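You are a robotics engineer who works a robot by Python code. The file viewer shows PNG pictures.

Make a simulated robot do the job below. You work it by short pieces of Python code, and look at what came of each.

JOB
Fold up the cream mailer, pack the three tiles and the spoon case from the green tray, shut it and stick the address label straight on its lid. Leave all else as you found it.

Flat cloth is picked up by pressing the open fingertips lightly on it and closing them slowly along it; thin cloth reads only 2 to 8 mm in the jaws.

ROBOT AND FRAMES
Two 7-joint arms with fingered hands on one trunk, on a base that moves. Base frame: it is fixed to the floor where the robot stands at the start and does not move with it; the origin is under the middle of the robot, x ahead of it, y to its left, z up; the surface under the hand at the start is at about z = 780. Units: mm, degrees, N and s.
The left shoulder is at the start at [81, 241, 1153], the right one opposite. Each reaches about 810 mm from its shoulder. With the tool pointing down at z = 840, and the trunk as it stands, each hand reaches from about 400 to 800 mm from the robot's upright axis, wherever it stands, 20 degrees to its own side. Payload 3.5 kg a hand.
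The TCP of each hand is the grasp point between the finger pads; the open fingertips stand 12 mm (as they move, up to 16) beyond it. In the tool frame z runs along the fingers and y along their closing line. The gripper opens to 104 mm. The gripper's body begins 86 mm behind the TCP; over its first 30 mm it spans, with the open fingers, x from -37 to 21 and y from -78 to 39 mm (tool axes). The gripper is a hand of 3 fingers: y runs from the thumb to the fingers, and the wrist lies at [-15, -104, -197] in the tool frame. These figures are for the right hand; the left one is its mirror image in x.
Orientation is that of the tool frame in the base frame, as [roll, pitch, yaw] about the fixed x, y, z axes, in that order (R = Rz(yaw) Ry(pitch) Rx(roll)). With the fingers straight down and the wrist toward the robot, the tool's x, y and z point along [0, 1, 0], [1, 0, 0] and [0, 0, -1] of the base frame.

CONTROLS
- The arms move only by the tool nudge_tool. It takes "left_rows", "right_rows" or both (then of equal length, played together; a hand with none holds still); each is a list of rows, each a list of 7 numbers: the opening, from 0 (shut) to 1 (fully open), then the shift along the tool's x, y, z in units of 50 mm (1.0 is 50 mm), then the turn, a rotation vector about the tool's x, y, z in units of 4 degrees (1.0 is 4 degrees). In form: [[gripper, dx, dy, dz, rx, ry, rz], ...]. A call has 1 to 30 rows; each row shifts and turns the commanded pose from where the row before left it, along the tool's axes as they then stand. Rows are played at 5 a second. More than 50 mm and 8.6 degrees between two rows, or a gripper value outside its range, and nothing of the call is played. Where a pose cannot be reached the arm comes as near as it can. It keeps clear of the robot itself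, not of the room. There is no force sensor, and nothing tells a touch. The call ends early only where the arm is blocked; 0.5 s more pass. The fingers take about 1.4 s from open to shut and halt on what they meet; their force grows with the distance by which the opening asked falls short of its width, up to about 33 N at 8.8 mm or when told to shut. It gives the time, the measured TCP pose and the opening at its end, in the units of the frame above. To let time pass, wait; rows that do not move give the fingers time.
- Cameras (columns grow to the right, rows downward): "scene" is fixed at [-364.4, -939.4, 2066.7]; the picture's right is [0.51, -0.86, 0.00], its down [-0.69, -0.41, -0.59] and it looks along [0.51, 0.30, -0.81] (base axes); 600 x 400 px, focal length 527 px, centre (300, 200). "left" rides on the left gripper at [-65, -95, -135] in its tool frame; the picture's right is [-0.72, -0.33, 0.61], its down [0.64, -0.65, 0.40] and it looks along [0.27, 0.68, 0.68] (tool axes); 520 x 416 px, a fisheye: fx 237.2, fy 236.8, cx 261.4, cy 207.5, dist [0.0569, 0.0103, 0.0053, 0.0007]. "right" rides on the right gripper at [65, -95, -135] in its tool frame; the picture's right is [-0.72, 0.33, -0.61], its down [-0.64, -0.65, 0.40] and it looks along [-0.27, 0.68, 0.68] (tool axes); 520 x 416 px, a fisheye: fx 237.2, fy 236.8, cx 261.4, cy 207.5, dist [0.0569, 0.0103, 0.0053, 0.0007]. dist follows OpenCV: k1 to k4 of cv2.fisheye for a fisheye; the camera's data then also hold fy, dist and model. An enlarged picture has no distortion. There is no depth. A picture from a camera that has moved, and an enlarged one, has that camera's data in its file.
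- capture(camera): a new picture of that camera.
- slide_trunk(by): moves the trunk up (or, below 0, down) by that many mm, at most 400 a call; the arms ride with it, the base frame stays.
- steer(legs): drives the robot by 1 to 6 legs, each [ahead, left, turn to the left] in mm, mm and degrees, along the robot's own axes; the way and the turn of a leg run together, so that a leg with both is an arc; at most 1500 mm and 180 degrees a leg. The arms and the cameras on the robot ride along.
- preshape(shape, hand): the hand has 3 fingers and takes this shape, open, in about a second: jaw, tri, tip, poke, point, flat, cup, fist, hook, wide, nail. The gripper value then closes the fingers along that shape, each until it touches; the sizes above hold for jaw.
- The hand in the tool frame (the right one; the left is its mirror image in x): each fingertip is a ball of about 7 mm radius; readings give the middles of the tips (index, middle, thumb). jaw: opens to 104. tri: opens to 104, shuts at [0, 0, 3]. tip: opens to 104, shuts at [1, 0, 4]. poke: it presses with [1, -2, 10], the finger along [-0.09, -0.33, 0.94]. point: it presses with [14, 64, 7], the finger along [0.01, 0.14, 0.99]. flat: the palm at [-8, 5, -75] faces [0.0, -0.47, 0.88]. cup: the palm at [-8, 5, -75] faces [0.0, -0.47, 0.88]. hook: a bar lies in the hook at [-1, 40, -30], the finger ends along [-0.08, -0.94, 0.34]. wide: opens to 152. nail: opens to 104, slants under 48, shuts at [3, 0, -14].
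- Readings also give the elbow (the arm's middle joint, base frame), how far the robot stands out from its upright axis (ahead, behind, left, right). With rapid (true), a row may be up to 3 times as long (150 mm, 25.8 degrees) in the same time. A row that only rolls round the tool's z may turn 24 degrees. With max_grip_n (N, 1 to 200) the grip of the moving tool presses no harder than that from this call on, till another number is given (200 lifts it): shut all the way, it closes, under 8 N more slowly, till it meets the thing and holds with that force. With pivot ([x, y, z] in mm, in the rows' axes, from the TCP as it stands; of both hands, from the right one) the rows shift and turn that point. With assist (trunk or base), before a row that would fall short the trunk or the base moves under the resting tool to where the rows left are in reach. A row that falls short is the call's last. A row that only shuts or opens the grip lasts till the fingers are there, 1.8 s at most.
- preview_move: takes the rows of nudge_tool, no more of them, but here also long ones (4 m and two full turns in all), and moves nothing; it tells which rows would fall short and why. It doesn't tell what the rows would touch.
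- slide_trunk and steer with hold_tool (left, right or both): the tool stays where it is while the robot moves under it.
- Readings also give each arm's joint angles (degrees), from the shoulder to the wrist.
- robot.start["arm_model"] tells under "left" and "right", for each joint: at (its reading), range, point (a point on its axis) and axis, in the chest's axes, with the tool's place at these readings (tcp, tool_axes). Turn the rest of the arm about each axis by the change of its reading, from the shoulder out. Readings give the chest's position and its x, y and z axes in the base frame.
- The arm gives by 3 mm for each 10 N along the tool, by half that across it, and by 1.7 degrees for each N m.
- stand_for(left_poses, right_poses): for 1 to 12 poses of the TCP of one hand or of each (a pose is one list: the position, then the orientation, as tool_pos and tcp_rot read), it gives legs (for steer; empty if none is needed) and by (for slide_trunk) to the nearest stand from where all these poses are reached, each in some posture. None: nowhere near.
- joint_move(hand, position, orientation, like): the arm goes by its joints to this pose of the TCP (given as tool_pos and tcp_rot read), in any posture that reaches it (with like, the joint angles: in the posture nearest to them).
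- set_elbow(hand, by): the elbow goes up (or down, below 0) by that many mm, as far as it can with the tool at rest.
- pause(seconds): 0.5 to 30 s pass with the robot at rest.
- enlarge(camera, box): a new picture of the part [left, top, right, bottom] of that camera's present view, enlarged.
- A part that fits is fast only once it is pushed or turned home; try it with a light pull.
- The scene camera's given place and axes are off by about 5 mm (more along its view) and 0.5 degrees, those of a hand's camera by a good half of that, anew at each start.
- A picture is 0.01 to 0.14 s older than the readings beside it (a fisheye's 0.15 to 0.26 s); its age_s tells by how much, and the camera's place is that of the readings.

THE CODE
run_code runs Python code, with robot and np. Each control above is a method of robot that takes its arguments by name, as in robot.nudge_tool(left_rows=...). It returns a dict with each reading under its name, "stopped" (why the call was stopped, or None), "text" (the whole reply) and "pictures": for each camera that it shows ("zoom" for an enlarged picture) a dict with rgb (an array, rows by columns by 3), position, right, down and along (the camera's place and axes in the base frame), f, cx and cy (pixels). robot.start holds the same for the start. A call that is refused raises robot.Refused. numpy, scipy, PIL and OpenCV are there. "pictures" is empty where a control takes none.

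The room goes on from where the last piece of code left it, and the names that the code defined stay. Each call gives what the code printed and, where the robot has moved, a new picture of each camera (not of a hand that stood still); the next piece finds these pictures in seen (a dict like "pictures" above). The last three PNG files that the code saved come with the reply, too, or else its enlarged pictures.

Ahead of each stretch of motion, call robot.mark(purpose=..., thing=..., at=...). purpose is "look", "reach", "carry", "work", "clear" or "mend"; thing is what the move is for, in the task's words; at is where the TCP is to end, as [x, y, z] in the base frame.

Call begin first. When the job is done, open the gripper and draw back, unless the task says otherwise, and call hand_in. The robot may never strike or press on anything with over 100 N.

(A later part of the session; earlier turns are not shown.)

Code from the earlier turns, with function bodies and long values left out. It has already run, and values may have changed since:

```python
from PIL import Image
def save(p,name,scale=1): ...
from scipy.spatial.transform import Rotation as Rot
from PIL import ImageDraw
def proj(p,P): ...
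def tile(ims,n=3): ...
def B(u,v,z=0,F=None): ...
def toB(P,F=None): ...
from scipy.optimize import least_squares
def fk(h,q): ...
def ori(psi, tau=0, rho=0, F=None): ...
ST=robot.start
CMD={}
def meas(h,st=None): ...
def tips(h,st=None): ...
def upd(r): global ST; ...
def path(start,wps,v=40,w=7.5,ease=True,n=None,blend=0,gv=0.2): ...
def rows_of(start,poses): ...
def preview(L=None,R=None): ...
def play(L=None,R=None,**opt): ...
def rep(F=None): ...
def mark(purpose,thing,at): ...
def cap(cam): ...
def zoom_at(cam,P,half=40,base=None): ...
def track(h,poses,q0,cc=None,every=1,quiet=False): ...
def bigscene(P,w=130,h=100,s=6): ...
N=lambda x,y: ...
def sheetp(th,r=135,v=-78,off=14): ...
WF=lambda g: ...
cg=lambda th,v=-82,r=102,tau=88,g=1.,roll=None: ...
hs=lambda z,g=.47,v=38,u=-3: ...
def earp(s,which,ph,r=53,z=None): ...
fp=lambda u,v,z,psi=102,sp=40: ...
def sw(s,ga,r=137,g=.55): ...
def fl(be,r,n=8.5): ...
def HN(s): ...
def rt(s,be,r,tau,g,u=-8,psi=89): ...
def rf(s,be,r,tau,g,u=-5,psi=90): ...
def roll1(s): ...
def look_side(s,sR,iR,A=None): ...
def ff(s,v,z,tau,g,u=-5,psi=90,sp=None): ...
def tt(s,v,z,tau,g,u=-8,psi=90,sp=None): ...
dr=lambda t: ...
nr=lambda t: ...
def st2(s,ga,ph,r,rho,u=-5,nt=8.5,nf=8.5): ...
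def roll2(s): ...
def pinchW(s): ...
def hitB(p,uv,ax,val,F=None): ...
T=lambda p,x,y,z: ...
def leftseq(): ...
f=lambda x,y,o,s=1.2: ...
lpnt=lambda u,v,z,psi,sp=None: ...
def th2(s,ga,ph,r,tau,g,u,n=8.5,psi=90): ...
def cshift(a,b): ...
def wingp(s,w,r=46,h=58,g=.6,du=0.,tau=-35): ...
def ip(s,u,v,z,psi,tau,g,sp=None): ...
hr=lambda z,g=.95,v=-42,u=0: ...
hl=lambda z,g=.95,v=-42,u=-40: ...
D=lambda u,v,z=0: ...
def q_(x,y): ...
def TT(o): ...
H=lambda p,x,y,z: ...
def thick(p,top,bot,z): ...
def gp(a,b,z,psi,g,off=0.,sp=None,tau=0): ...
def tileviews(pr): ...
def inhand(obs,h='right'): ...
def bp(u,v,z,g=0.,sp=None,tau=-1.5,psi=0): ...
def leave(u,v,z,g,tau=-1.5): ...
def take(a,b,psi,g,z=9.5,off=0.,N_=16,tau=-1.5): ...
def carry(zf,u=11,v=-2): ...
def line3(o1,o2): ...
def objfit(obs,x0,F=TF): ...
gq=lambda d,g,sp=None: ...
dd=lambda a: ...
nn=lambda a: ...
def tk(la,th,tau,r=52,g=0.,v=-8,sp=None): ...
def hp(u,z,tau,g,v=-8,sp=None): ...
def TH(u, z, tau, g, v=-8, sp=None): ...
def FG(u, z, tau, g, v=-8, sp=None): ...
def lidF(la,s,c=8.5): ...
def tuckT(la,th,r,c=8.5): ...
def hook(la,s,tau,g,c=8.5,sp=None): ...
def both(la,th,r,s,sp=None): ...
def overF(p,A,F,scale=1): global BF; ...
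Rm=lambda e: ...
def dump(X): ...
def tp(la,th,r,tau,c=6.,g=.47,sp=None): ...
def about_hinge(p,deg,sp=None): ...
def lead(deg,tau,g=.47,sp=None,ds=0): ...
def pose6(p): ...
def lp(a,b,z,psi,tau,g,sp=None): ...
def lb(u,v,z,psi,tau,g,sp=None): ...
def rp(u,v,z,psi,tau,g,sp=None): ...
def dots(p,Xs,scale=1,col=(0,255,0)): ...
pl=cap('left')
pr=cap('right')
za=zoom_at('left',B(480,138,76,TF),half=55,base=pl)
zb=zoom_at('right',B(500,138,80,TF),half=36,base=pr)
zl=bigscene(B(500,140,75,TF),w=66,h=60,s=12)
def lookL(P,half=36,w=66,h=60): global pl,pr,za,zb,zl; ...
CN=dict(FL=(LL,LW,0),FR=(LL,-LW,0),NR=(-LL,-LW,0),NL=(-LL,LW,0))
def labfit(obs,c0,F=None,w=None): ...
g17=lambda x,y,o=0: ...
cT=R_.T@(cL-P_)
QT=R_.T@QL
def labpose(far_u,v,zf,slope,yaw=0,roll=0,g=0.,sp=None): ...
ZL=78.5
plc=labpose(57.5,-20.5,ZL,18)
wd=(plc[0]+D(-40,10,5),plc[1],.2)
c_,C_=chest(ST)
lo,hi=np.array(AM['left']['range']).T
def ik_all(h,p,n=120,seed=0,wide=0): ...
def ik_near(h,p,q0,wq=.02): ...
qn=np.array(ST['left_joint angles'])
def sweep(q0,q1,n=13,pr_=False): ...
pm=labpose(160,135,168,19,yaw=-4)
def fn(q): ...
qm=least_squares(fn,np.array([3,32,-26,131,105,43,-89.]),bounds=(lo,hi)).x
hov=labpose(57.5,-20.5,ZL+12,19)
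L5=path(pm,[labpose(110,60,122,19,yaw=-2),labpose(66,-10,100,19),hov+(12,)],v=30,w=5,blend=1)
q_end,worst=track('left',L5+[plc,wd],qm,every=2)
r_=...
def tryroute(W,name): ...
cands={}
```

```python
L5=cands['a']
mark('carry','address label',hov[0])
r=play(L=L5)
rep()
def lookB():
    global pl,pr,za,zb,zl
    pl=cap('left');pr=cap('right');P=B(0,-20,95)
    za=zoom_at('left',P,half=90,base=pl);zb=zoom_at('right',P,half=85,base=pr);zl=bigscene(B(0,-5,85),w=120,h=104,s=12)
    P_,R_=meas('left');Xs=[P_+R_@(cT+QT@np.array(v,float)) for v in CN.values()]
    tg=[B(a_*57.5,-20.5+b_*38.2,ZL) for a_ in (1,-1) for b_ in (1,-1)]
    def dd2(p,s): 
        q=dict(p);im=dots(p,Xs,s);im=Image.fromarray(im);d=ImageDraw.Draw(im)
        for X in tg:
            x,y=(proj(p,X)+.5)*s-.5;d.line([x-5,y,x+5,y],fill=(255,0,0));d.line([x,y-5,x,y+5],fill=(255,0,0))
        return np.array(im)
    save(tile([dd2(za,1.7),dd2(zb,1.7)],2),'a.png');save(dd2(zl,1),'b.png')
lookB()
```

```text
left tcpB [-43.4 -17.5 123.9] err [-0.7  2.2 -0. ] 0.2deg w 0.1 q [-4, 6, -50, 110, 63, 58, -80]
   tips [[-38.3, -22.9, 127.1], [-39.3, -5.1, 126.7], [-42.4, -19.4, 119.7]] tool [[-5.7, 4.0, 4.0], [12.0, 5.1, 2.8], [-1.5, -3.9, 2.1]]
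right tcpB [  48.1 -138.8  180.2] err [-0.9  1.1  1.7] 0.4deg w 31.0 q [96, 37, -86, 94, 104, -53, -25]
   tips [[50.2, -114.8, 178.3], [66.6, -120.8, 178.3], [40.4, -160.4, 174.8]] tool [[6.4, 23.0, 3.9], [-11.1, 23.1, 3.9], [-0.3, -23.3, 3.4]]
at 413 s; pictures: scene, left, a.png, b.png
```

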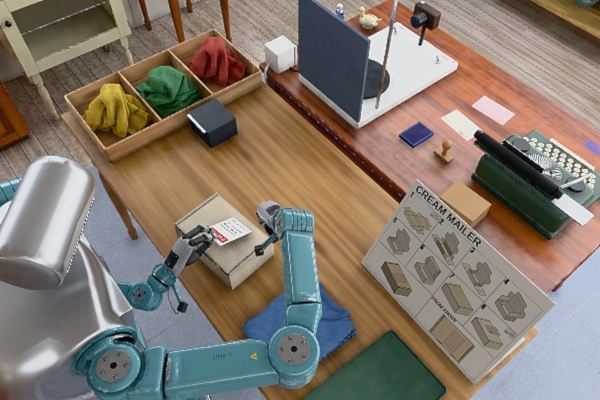

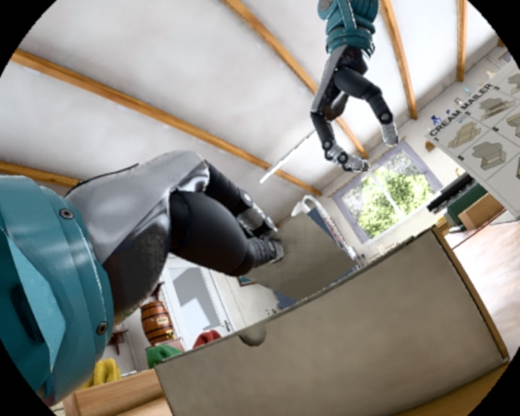

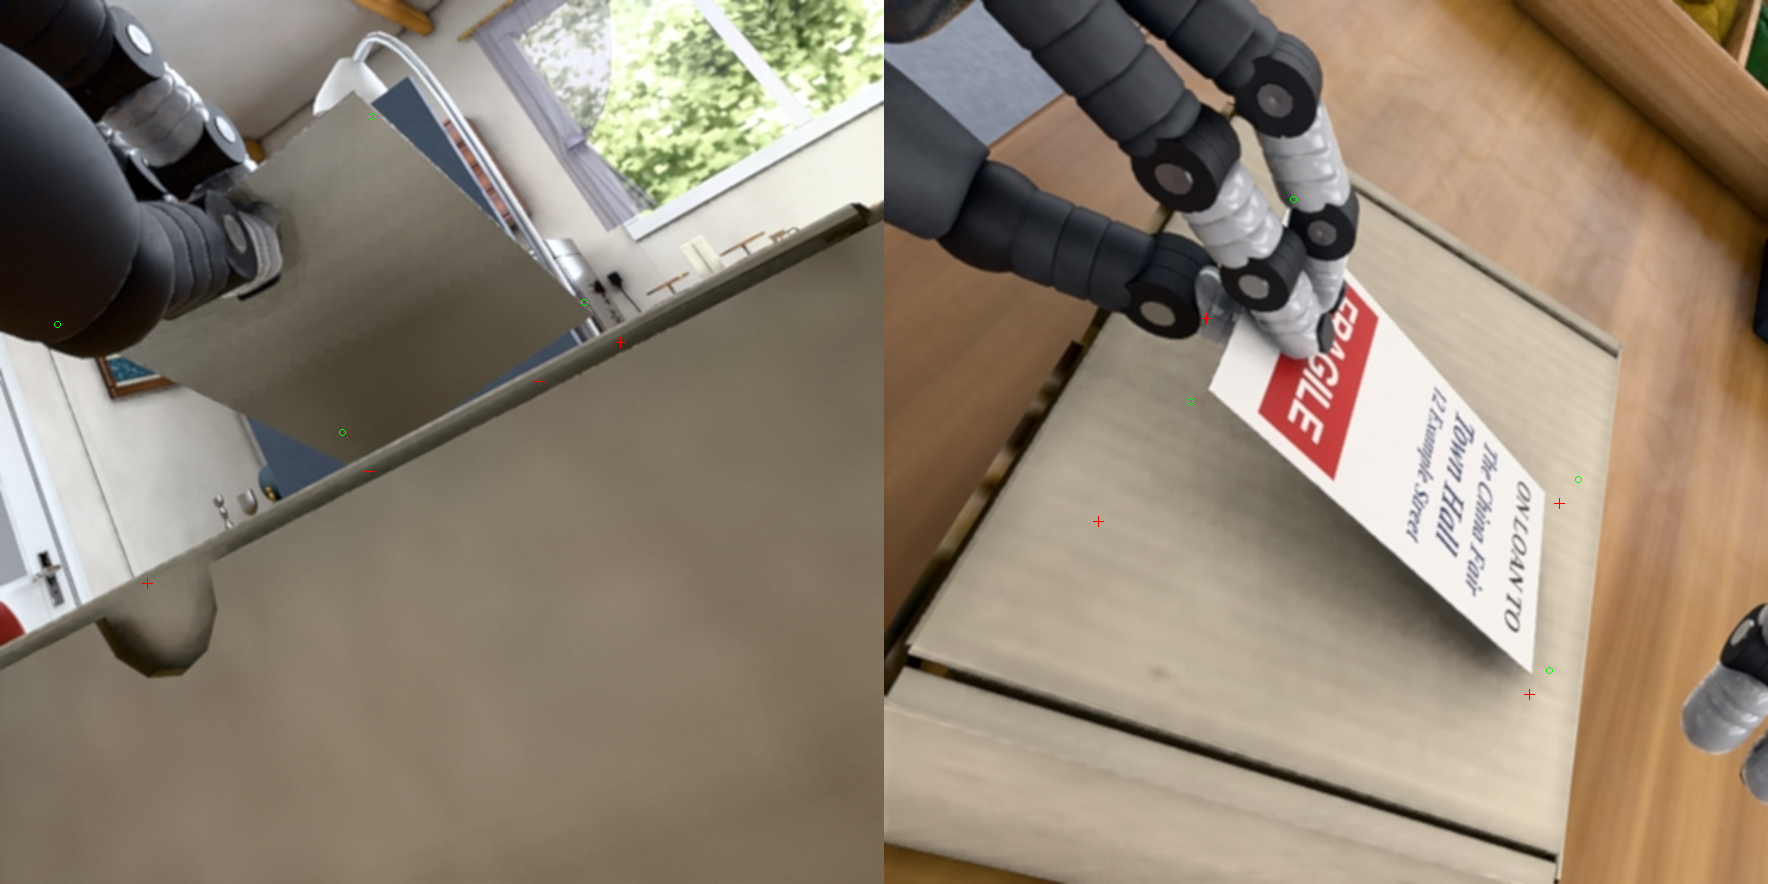

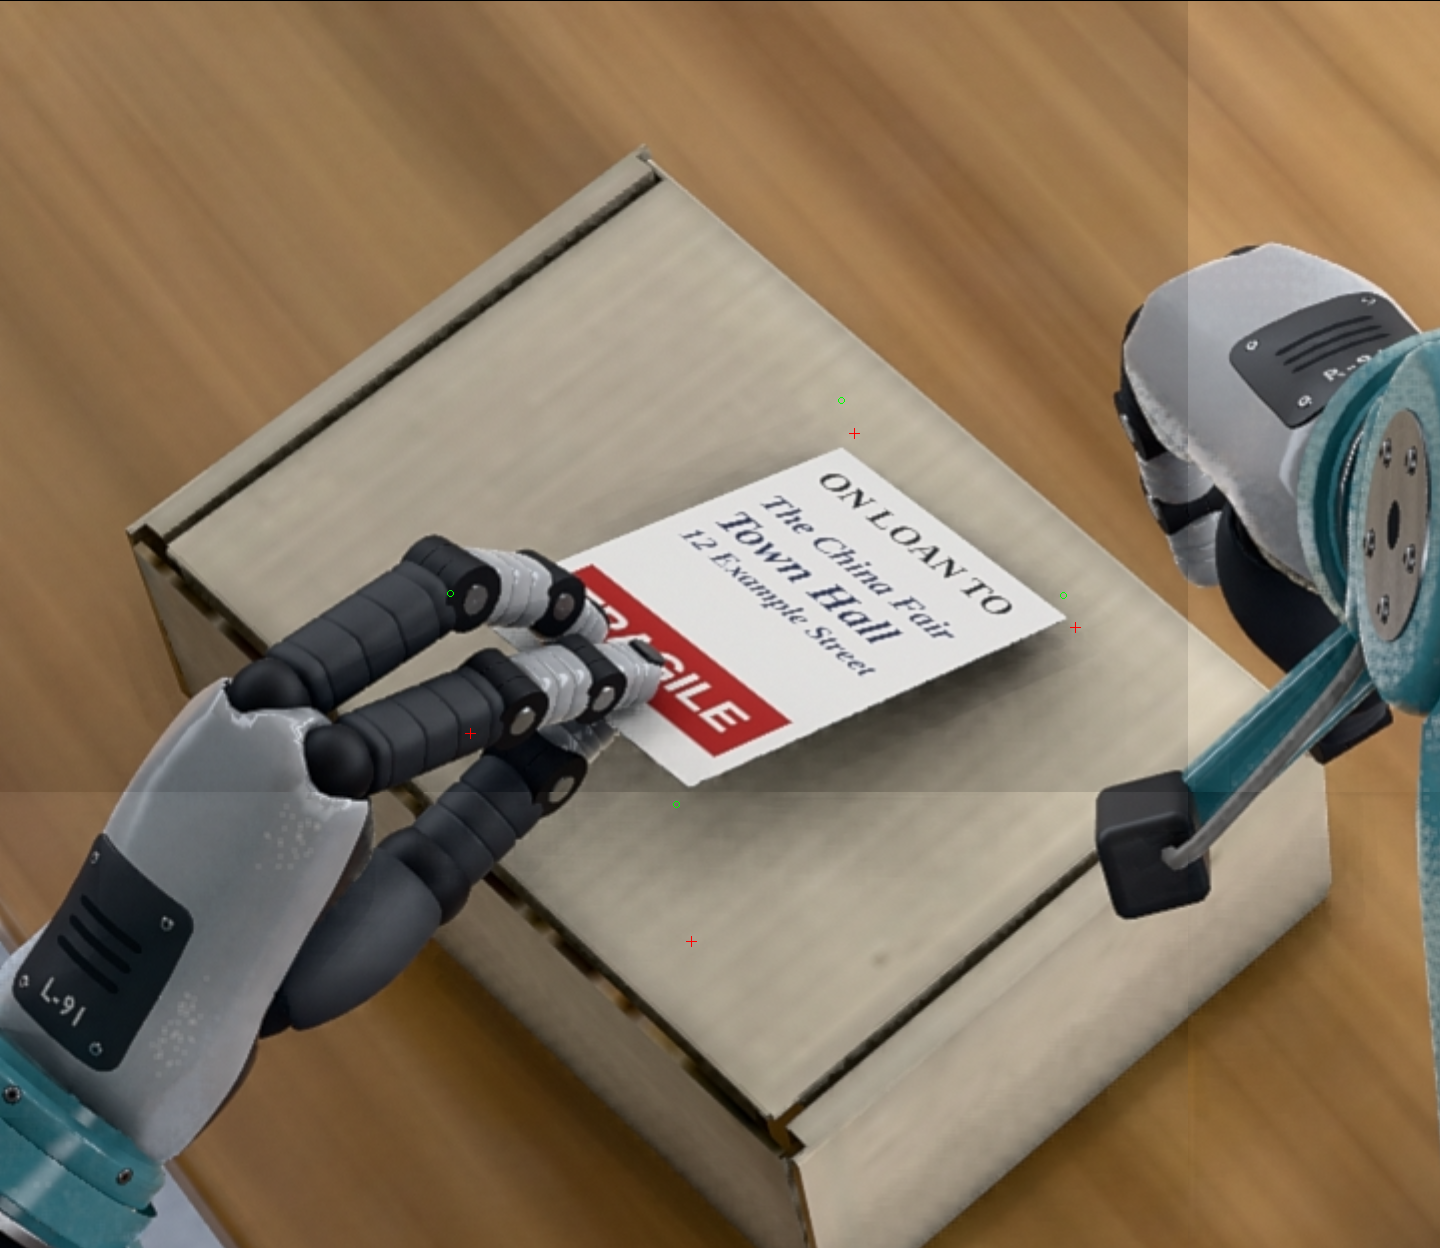

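```python
obs=[(za,'NR',g17(355,90)),(za,'FR',g17(590,319)),(zb,'NR',g17(1209,388,884)),(zb,'FR',g17(1531,673,884)),(zb,'FL',g17(1545,492,884)),(zl,'FL',(842,448)),(zl,'FR',(1066,618)),(zl,'NR',(690,786))]
cL,QL=labfit(obs,[0,-20,105])
c2,Q2=labfit(obs[2:],[0,-20,105])
print('tips in label',[(QL.T@(t-cL)).round(1) for t in tips('left')])
for n,uv in dict(FL=(166,550),FR=(772,1116),BL=(663,180)).items(): print(n,hitB(zl,uv,2,78.5).round(1))
for n,uv in dict(FL=g17(1226,112,884),FR=g17(908,648,884),BL=g17(1617,357,884),BR=g17(1556,855,884)).items(): print('r',n,hitB(zb,uv,2,78.5).round(1))
```

```text
centre [  1.  -19.2 106.3] yaw,slope,roll [-0.5 24.8 -6.1] res [0.9 1.9 0.5 1.4 0.7 1.9 1.4 1.9]
{'FL': [51.8, 18.3, 78.5], 'FR': [54.6, -57.6, 85.9], 'NR': [-49.8, -56.8, 134.2], 'NL': [-52.5, 19.2, 126.8]}
centre [ 1.00e-01 -2.22e+01  1.10e+02] yaw,slope,roll [-0.2 25.5 -5.6] res [0.2 2.1 0.4 1.4 0.3 0.6]
{'FL': [50.5, 15.7, 81.8], 'FR': [53.5, -60.4, 88.6], 'NR': [-50.3, -60.1, 138.1], 'NL': [-53.3, 16.0, 131.4]}
tips in label [array([-44.4,  -4.2,   1.9]), array([-45.3,  13.5,   3. ]), array([-45.1,   0.1,  -6.1])]
FL [-75.2 106.1  78.5]
FR [ -73.5 -104.3   78.5]
BL [ 73.9 105.7  78.5]
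r FL [-79.3 105.4  78.5]
r FR [ -75.5 -103.2   78.5]
r BL [ 72.1 106.3  78.5]
r BR [  72.9 -104.    78.5]
at 413 s; pictures: none, as the robot has not moved
```

```python
cm=(cL+c2)/2; Qm=Rot.from_matrix([QL,Q2]).mean().as_matrix()
Pc,Rc=CMD['left'][0],CMD['left'][1]      # relative to the commanded pose, so that the arm's offset is taken in
cT=Rc.T@(cm-Pc); QT=Rc.T@Qm
a1=labpose(55.5,-20.4,ZL+6,25,roll=-1.5,sp=3); a2=labpose(57.8,-20.3,ZL+3,24,sp=3); a3=labpose(57.8,-20.3,ZL-1.5,22.5,sp=3)
L6=path(tuple(CMD['left']),[a1,a2,a3],w=3,ease=False)
for p in L6: print(toB(p[0]).round(1),Rot.from_matrix(ori(0,0).T@p[1]).as_rotvec(degrees=True).round(1))
pv=preview(L=L6)
if 'every row' in pv['text']:
    mark('carry','address label',L6[-1][0])
    r=play(L=L6)
    rep()
    lookB()
```

```text
[-40.9 -19.5 124.3] [-73.4  -3.   -1.9]
[-39.5 -19.3 123.4] [-73.7  -1.9  -0.2]
[-38.6 -19.2 120.8] [-74.2  -1.5   0.6]
[-38.5 -19.1 118.2] [-74.8  -1.4   0.9]
[-38.9 -19.1 115.5] [-75.3  -1.4   0.9]
[-39.2 -19.1 112.8] [-75.9  -1.3   0.9]
preview: every row is in reach
left fingertips at the last pose, as now bent (base frame): [[169.0, -382.0, 897.0], [173.0, -364.0, 898.0], [166.0, -376.0, 890.0]]
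left tcpB [-39.5 -18.  113.4] err [-0.3  1.1  0.6] 0.1deg w 0.1 q [-2, 9, -51, 108, 62, 59, -79]
   tips [[-34.8, -23.8, 116.3], [-35.3, -6.1, 117.6], [-38.5, -19.6, 109.1]] tool [[-5.7, 4.0, 4.0], [12.0, 5.1, 2.8], [-1.5, -3.9, 2.1]]
right tcpB [  48.  -138.7  180.3] err [-1.   1.2  1.8] 0.4deg w 31.0 q [96, 37, -86, 94, 104, -53, -25]
   tips [[50.1, -114.7, 178.4], [66.5, -120.7, 178.4], [40.3, -160.3, 174.9]] tool [[6.4, 23.0, 3.9], [-11.1, 23.1, 3.9], [-0.3, -23.3, 3.4]]
at 415 s; pictures: scene, left, a.png, b.png
```

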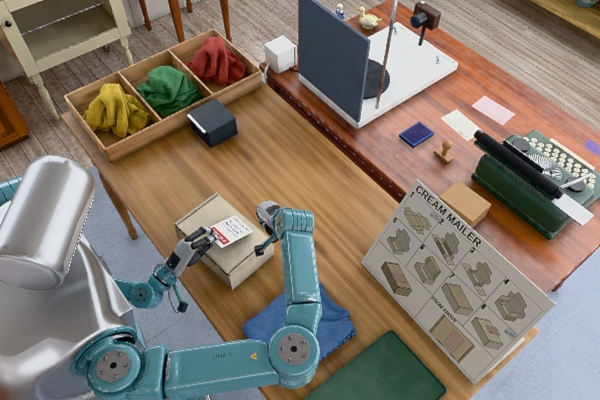

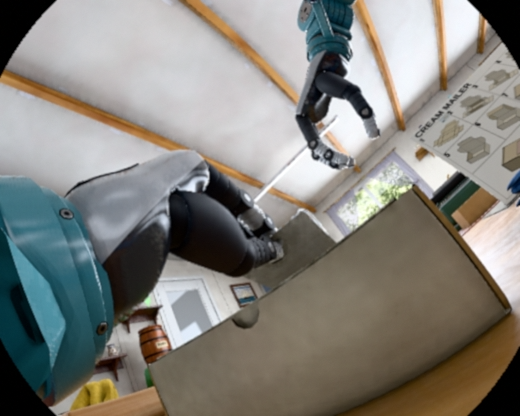

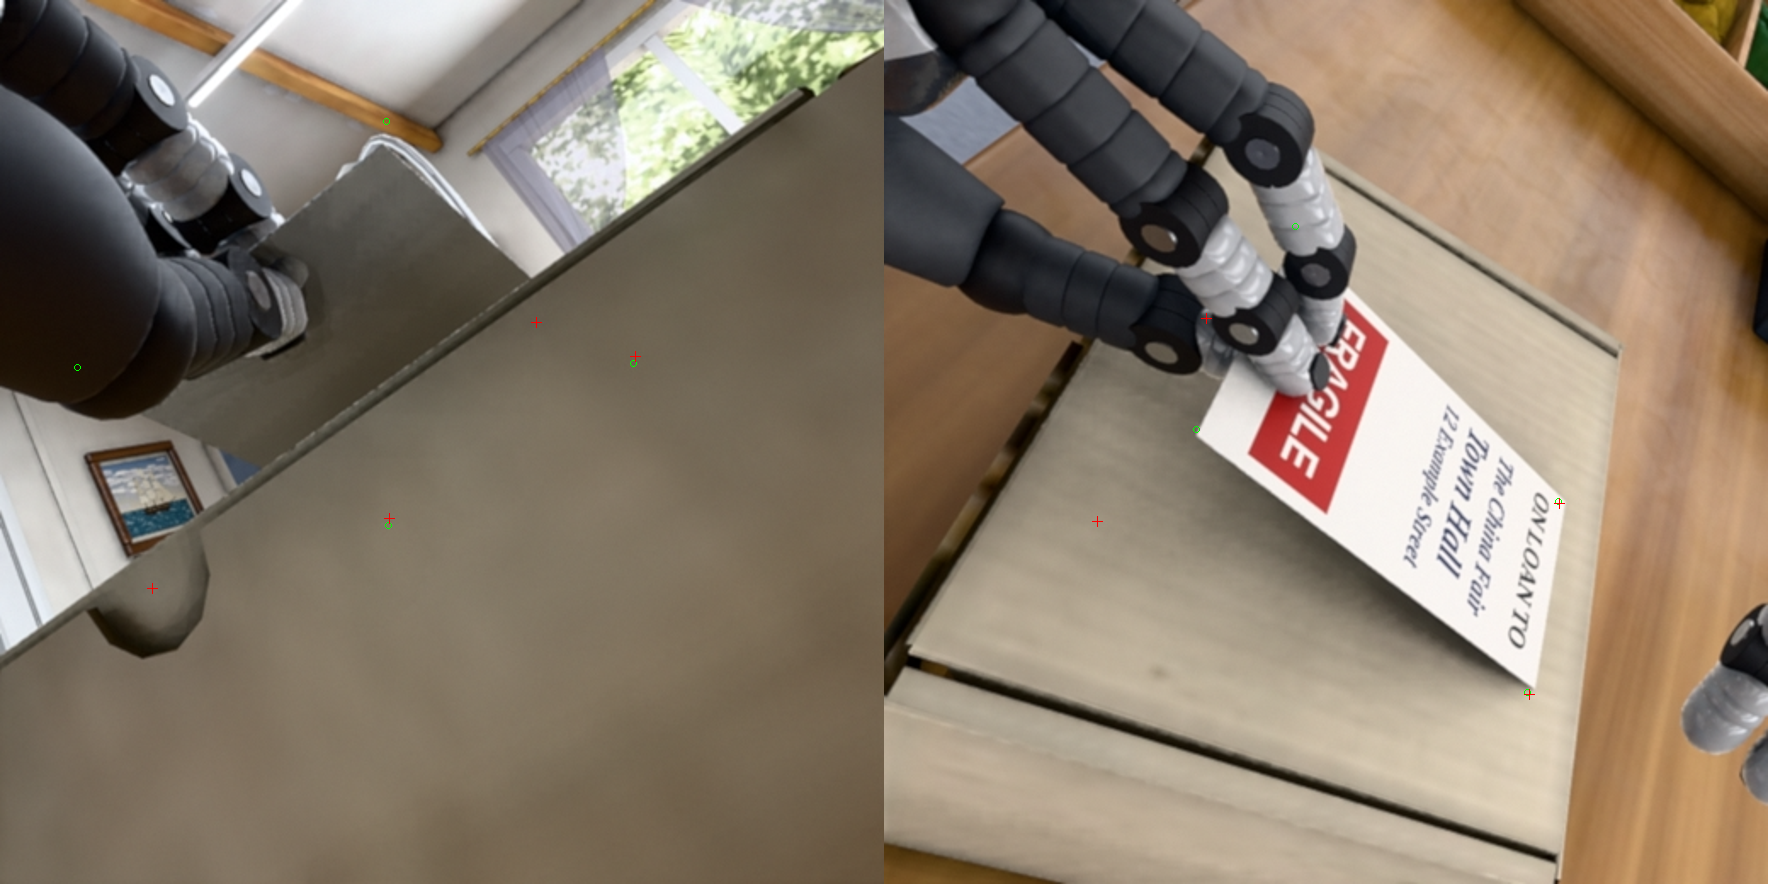

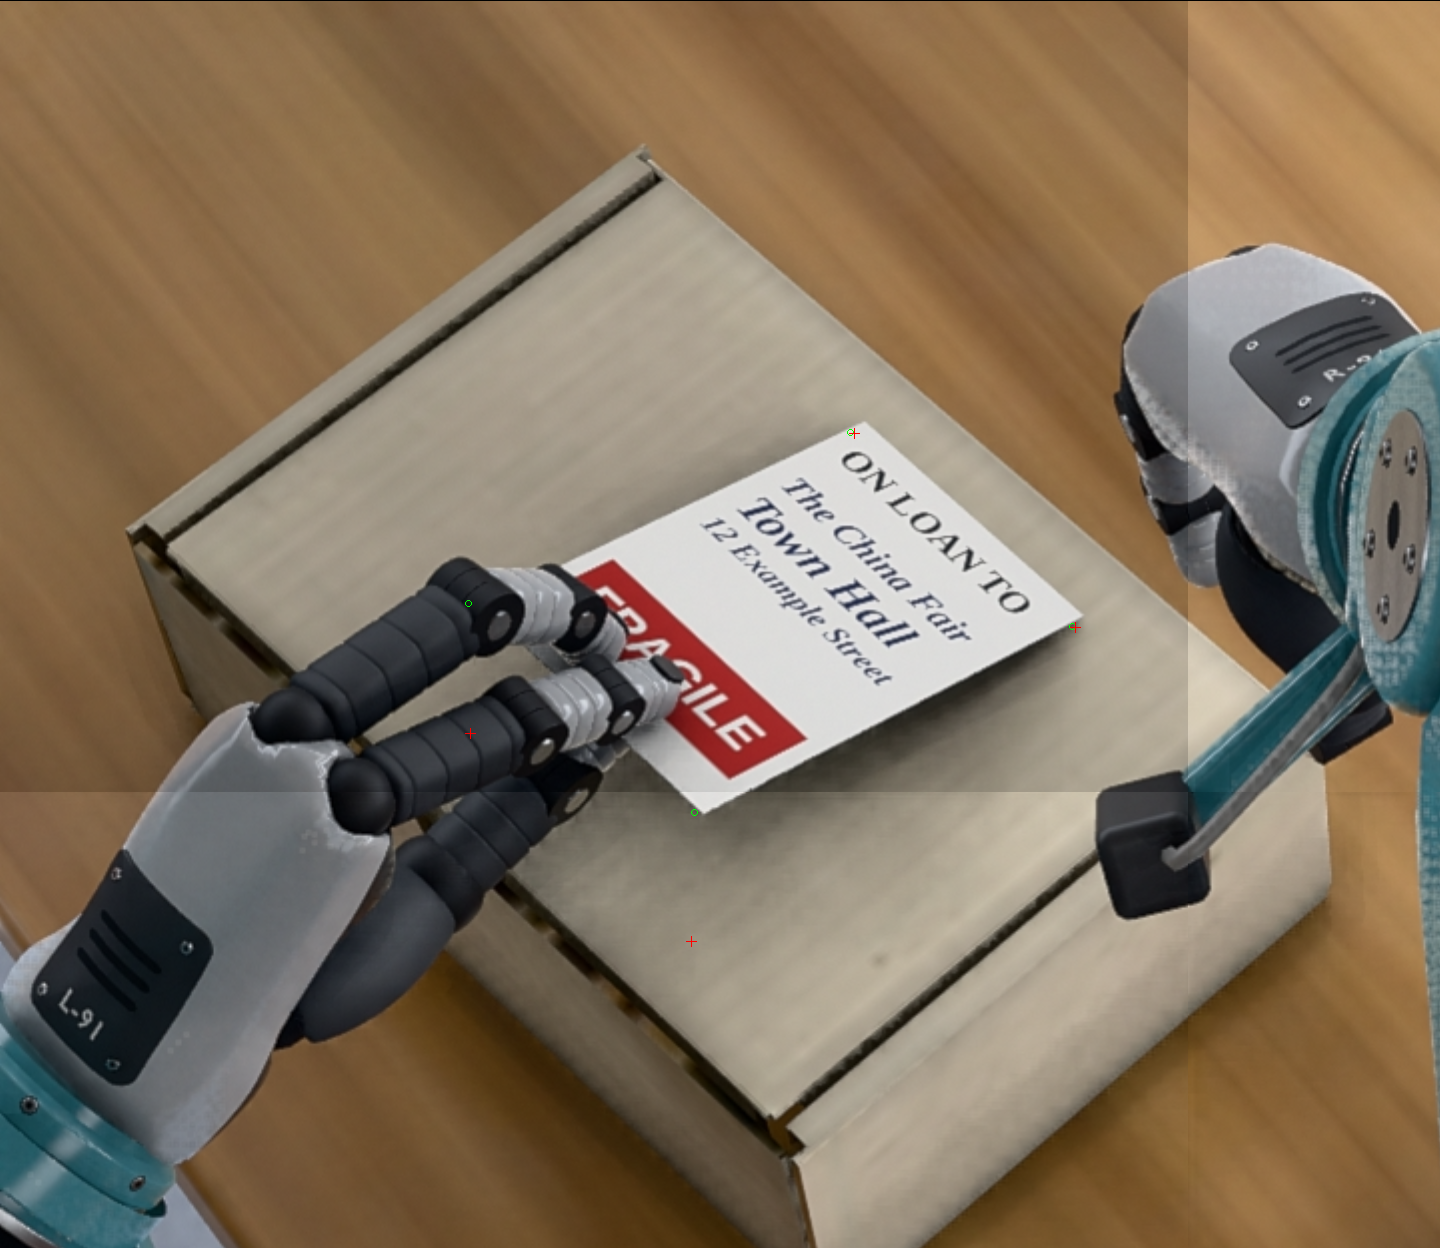

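```python
obs=[(za,'NR',g17(381,145)),(zb,'NR',g17(1197,436,884)),(zb,'FR',g17(1534,688,884)),(zb,'FL',g17(1566,501,884)),(zl,'FL',(866,421)),(zl,'FR',(1083,616)),(zl,'NR',(704,814))]
cL,QL=labfit(obs,[0,-20,105]); c2,Q2=labfit(obs[1:],[0,-20,105])
print([hitB(zl,uv,2,78.8).round(1) for uv in ((866,421),(1083,616))],[hitB(zb,g17(*uv,884),2,78.8).round(1) for uv in ((1566,501),(1534,688))])
print('tips in label',[(QL.T@(t-cL)).round(1) for t in tips('left')])
for ps in (82.5,):
    pin=rp(57,-20,88,ps,0,.3)
    Rq=path(tuple(CMD['right']),[rp(57,-50,125,ps,0,.3),rp(57,-20,100,ps,0,.3,20),pin+(5,)],v=35,blend=.6)
    print([toB(pin[0]+pin[1]@np.array(t)).round(1) for t in ST['right_fingertips']])
    track('right',Rq,ST['right_joint angles'],every=3)
    pv=preview(R=Rq)
```

```text
centre [  6.7 -18.1  98.3] yaw,slope,roll [-0.5 20.6  0.1] res [1.8 0.5 1.5 1.2 1.5 1.  1.9]
{'FL': [60.9, 19.6, 78.1], 'FR': [60.1, -56.8, 78.0], 'NR': [-47.6, -55.8, 118.4], 'NL': [-46.8, 20.6, 118.5]}
centre [  5.9 -20.3 101. ] yaw,slope,roll [ 0.1 21.1  0.5] res [0.2 2.  0.8 1.6 0.6 0.6]
{'FL': [59.6, 18.0, 80.6], 'FR': [59.5, -58.4, 80.0], 'NR': [-47.8, -58.6, 121.4], 'NL': [-47.7, 17.8, 122.0]}
[array([61.5, 18.1, 78.8]), array([ 60.5, -57.8,  78.8])] [array([59.6, 19.7, 78.8]), array([ 58.6, -56.2,  78.8])]
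tips in label [array([-45.1,  -6.1,   2.4]), array([-46.1,  11.6,   3.3]), array([-46.1,  -1.9,  -5.7])]
[array([52.7,  3.8, 87.6]), array([70. ,  1.6, 87.6]), array([ 53.3, -43. ,  88.1])]
0 [96, 34, -86, 91, 104, -54, -27] 0.0 [ 214. -722.  354.]
3 [93, 16, -88, 76, 104, -57, -36] 0.0 [ 243. -636.  336.]
6 [90, 11, -90, 72, 103, -54, -36] 0.0 [ 244. -611.  322.]
8 [90, 11, -90, 72, 102, -53, -37] 0.0 [ 244. -610.  318.]
preview: every row is in reach
right fingertips at the last pose, as now bent (base frame): [[261.0, -376.0, 869.0], [276.0, -383.0, 869.0], [249.0, -421.0, 870.0]]
at 415 s; pictures: scene
```

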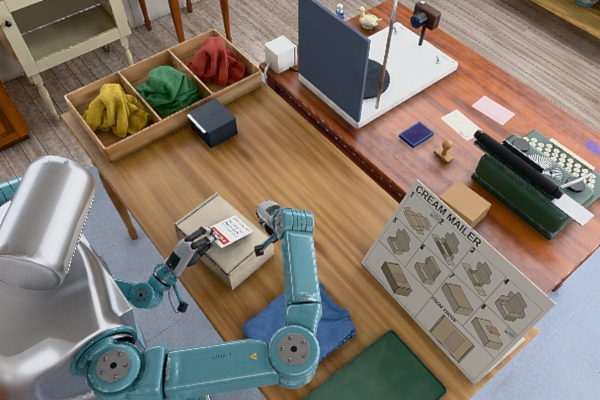

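```python
pin=rp(57,-20.5,85,82.5,0,.3)
Rq=path(tuple(CMD['right']),[rp(57,-50,125,82.5,0,.3),rp(57,-20.5,98,82.5,0,.3,20),pin+(5,)],v=35,blend=.6)
cl=CMD['left']
Lq=path(tuple(cl),[(cl[0]+D(-2.7,-.6,0),Rot.from_euler('z',.5,degrees=True).as_matrix()@cl[1],0.)],n=3,ease=False)
pv=preview(L=Lq,R=Rq)
if 'every row' in pv['text']:
    mark('work','address label',pin[0])
    r=play(L=Lq,R=Rq)
    rep()
    lookB()
```

```text
preview: every row is in reach
left fingertips at the last pose, as now bent (base frame): [[166.0, -382.0, 897.0], [170.0, -364.0, 898.0], [164.0, -376.0, 890.0]]
right fingertips at the last pose, as now bent (base frame): [[261.0, -377.0, 866.0], [276.0, -383.0, 866.0], [249.0, -422.0, 867.0]]
left tcpB [-43.3 -18.9 113.3] err [-1.4  0.9  0.5] 0.2deg w 0.1 q [-2, 8, -52, 107, 61, 59, -79]
   tips [[-38.6, -24.6, 116.3], [-39.2, -6.9, 117.4], [-43.1, -18.6, 107.5]] tool [[-5.7, 4.0, 4.0], [12.0, 5.1, 2.8], [0.3, -5.6, 1.7]]
right tcpB [ 55.6 -19.8  93.2] err [-0.4  0.6  4.7] 0.4deg w 31.5 q [89, 12, -89, 72, 101, -53, -36]
   tips [[52.5, 3.9, 89.3], [69.8, 1.5, 89.3], [52.7, -42.9, 89.8]] tool [[6.4, 23.0, 3.9], [-11.1, 23.1, 3.9], [-0.3, -23.3, 3.4]]
at 417 s; pictures: scene, right, left, a.png, b.png
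```

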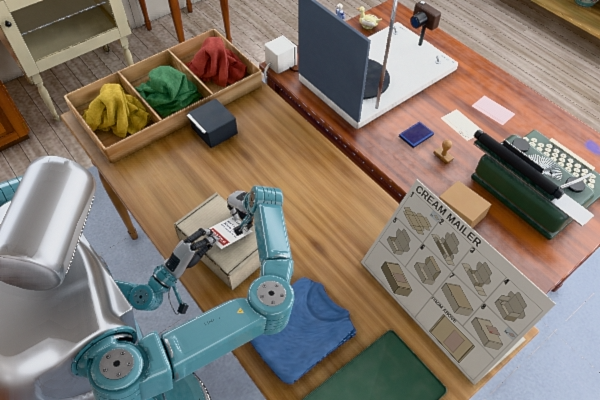

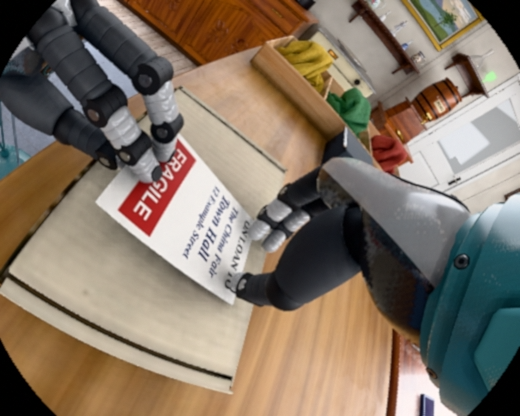

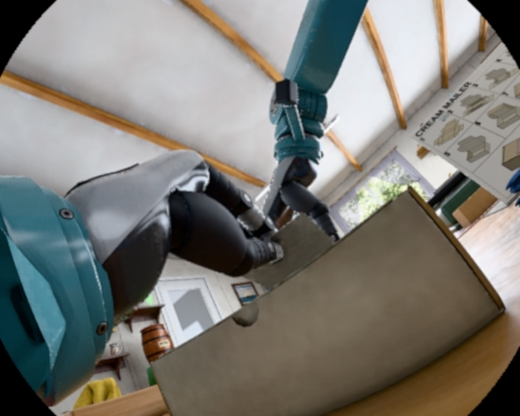

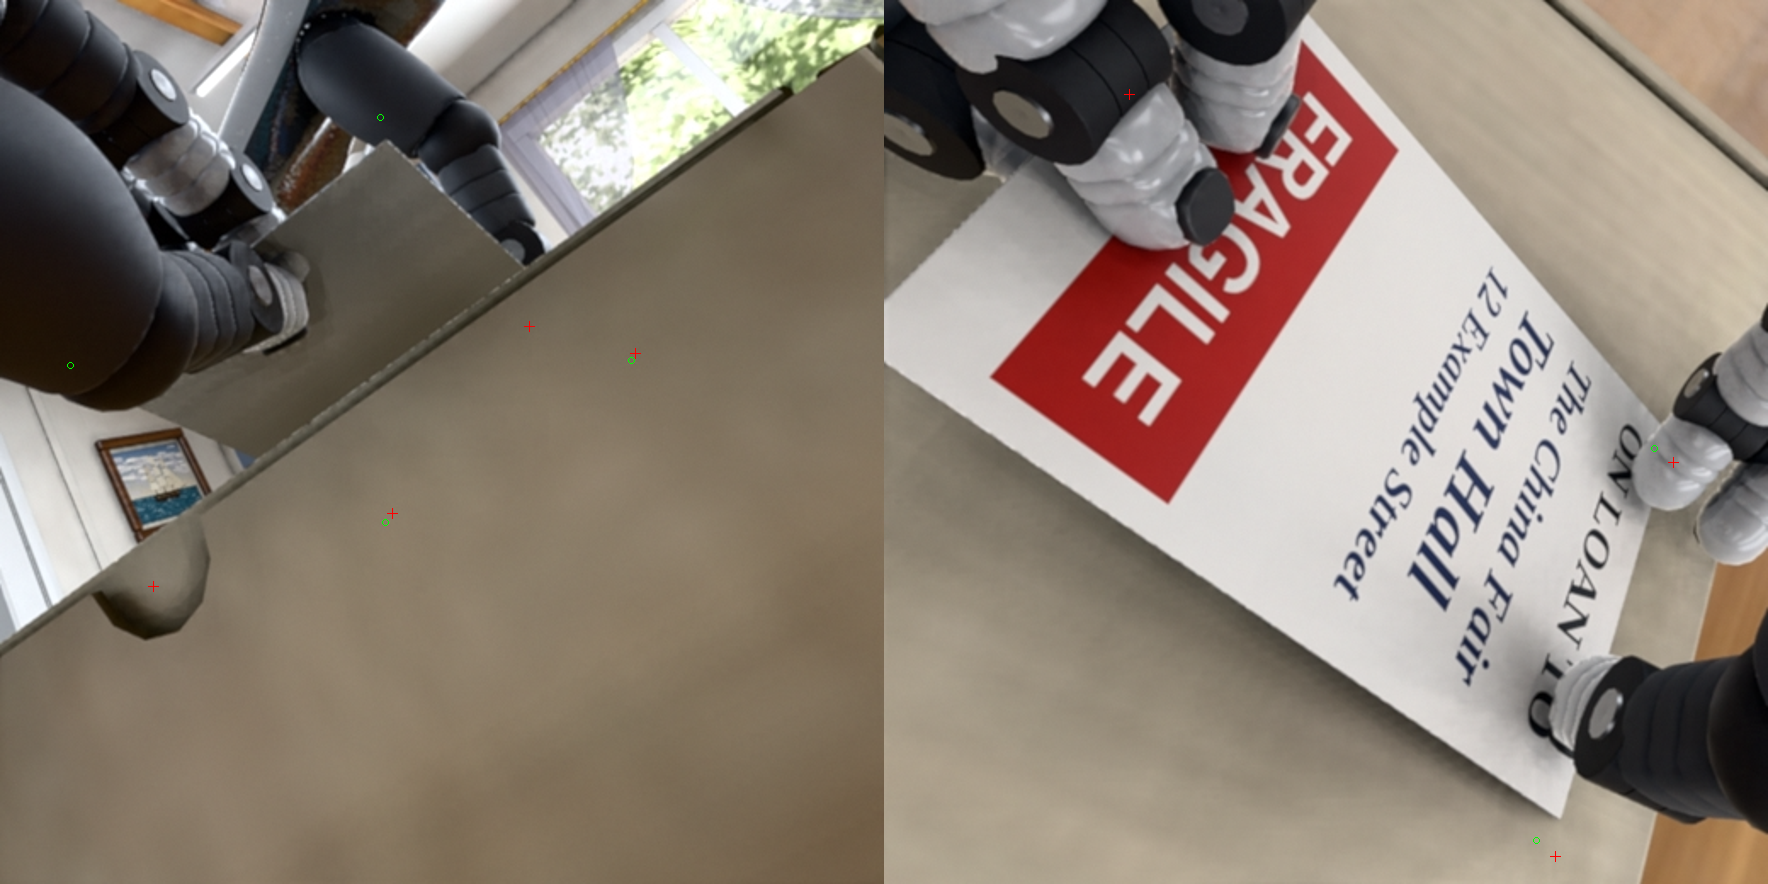

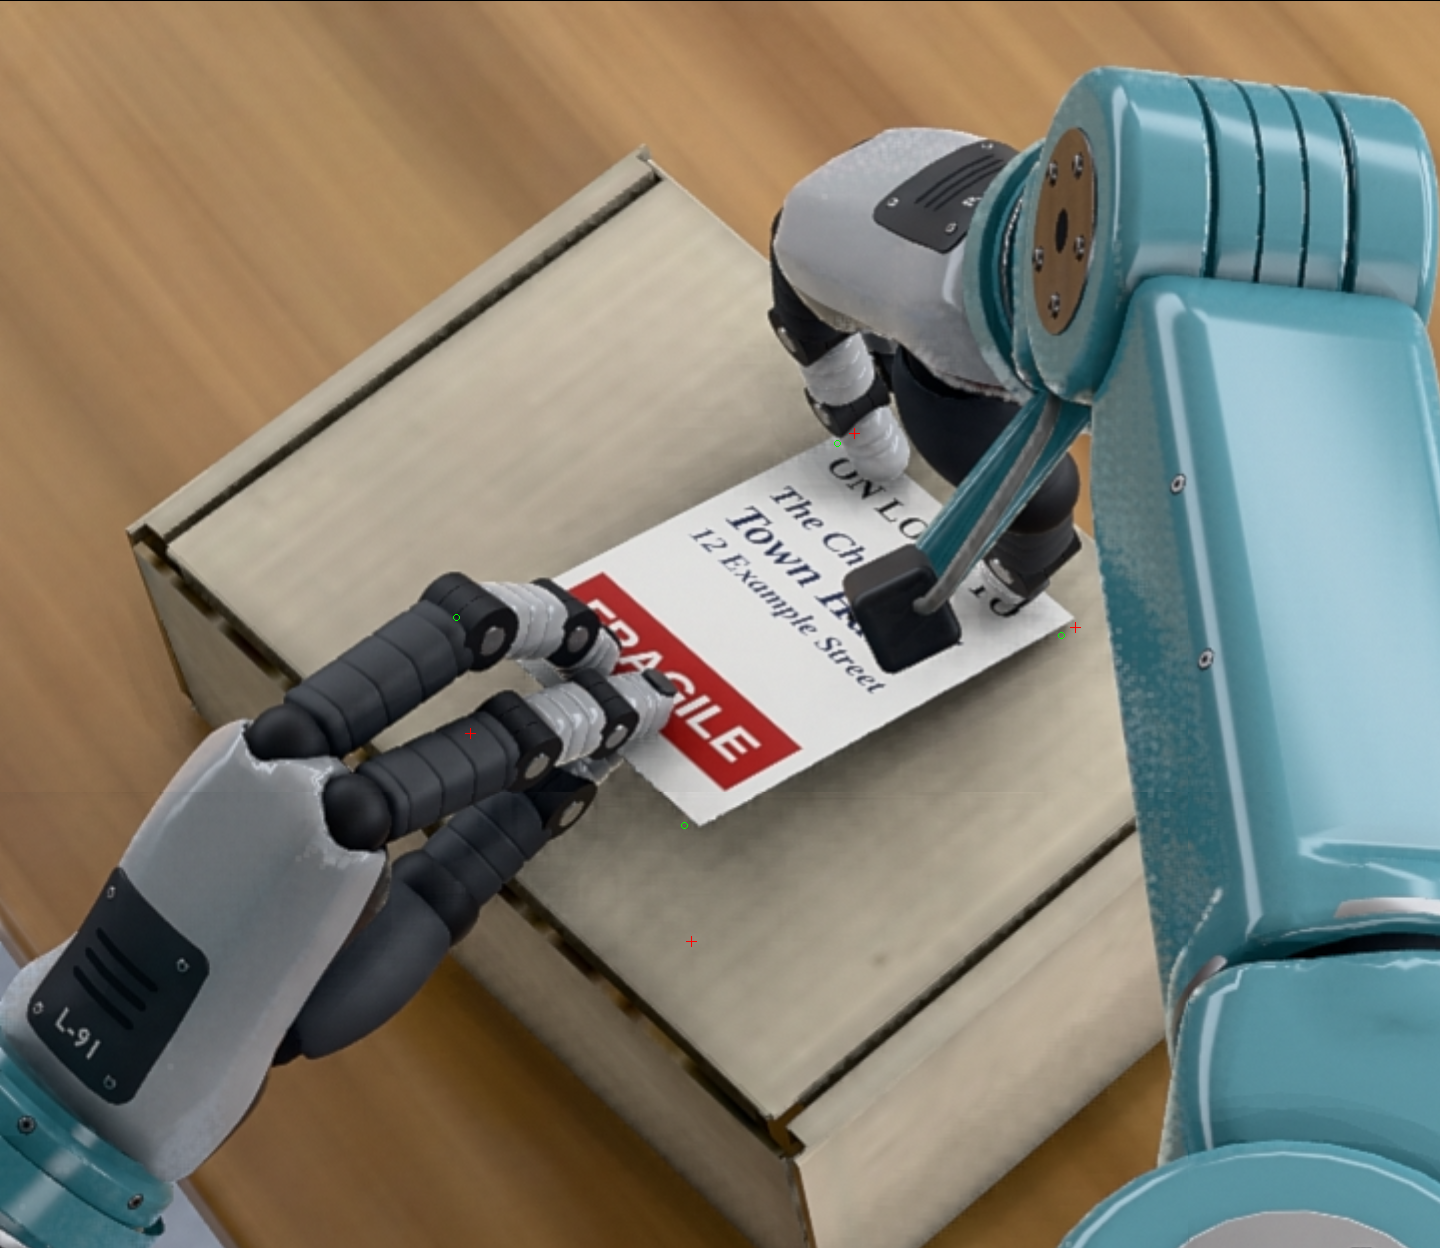

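```python
cl=CMD['left'];cr=CMD['right']
mv=lambda c,d,g=None,sp=None:((c[0]+D(*d),c[1],c[2] if g is None else g)+((sp,) if sp else ()))
Lq=[mv(cl,(0,0,0),0.),mv(cl,(0,0,0),.12)]+path(mv(cl,(0,0,0),.12),[mv(cl,(-22,0,0),.13,7),mv(cl,(-40,10,4),.2,12)])
Rq=[mv(cr,(0,0,-2)),mv(cr,(0,0,-2.5))]+path(mv(cr,(0,0,-2.5)),[mv(cr,(0,0,-7))],n=len(Lq)-2,ease=False)
pv=preview(L=Lq,R=Rq)
if 'every row' in pv['text']:
    mark('work','address label',Rq[-1][0])
    r=play(L=Lq,R=Rq)
    rep()
    lookB()
```

```text
preview: every row is in reach
left fingertips at the last pose, as now bent (base frame): [[130.0, -362.0, 901.0], [134.0, -345.0, 902.0], [127.0, -355.0, 893.0]]
right fingertips at the last pose, as now bent (base frame): [[261.0, -377.0, 859.0], [276.0, -383.0, 859.0], [249.0, -422.0, 860.0]]
left tcpB [-83.3  -8.9 117.9] err [-1.3  0.8  1.1] 0.2deg w 20.3 q [-8, 11, -54, 112, 58, 62, -80]
   tips [[-74.6, -15.3, 133.6], [-75.1, 1.8, 133.0], [-85.0, -9.3, 98.9]] tool [[-6.4, 17.3, 4.7], [10.7, 16.7, 4.0], [-0.2, -18.8, 3.0]]
right tcpB [ 54.9 -18.6  89.3] err [-1.1  1.7  7.8] 0.7deg w 30.5 q [89, 12, -89, 72, 101, -53, -36]
   tips [[51.8, 4.3, 85.0], [69.2, 2.7, 85.6], [50.4, -43.6, 85.8]] tool [[6.3, 22.3, 4.4], [-11.1, 23.1, 3.9], [1.0, -25.4, 3.3]]
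at 421 s; pictures: scene, right, left, a.png, b.png
```

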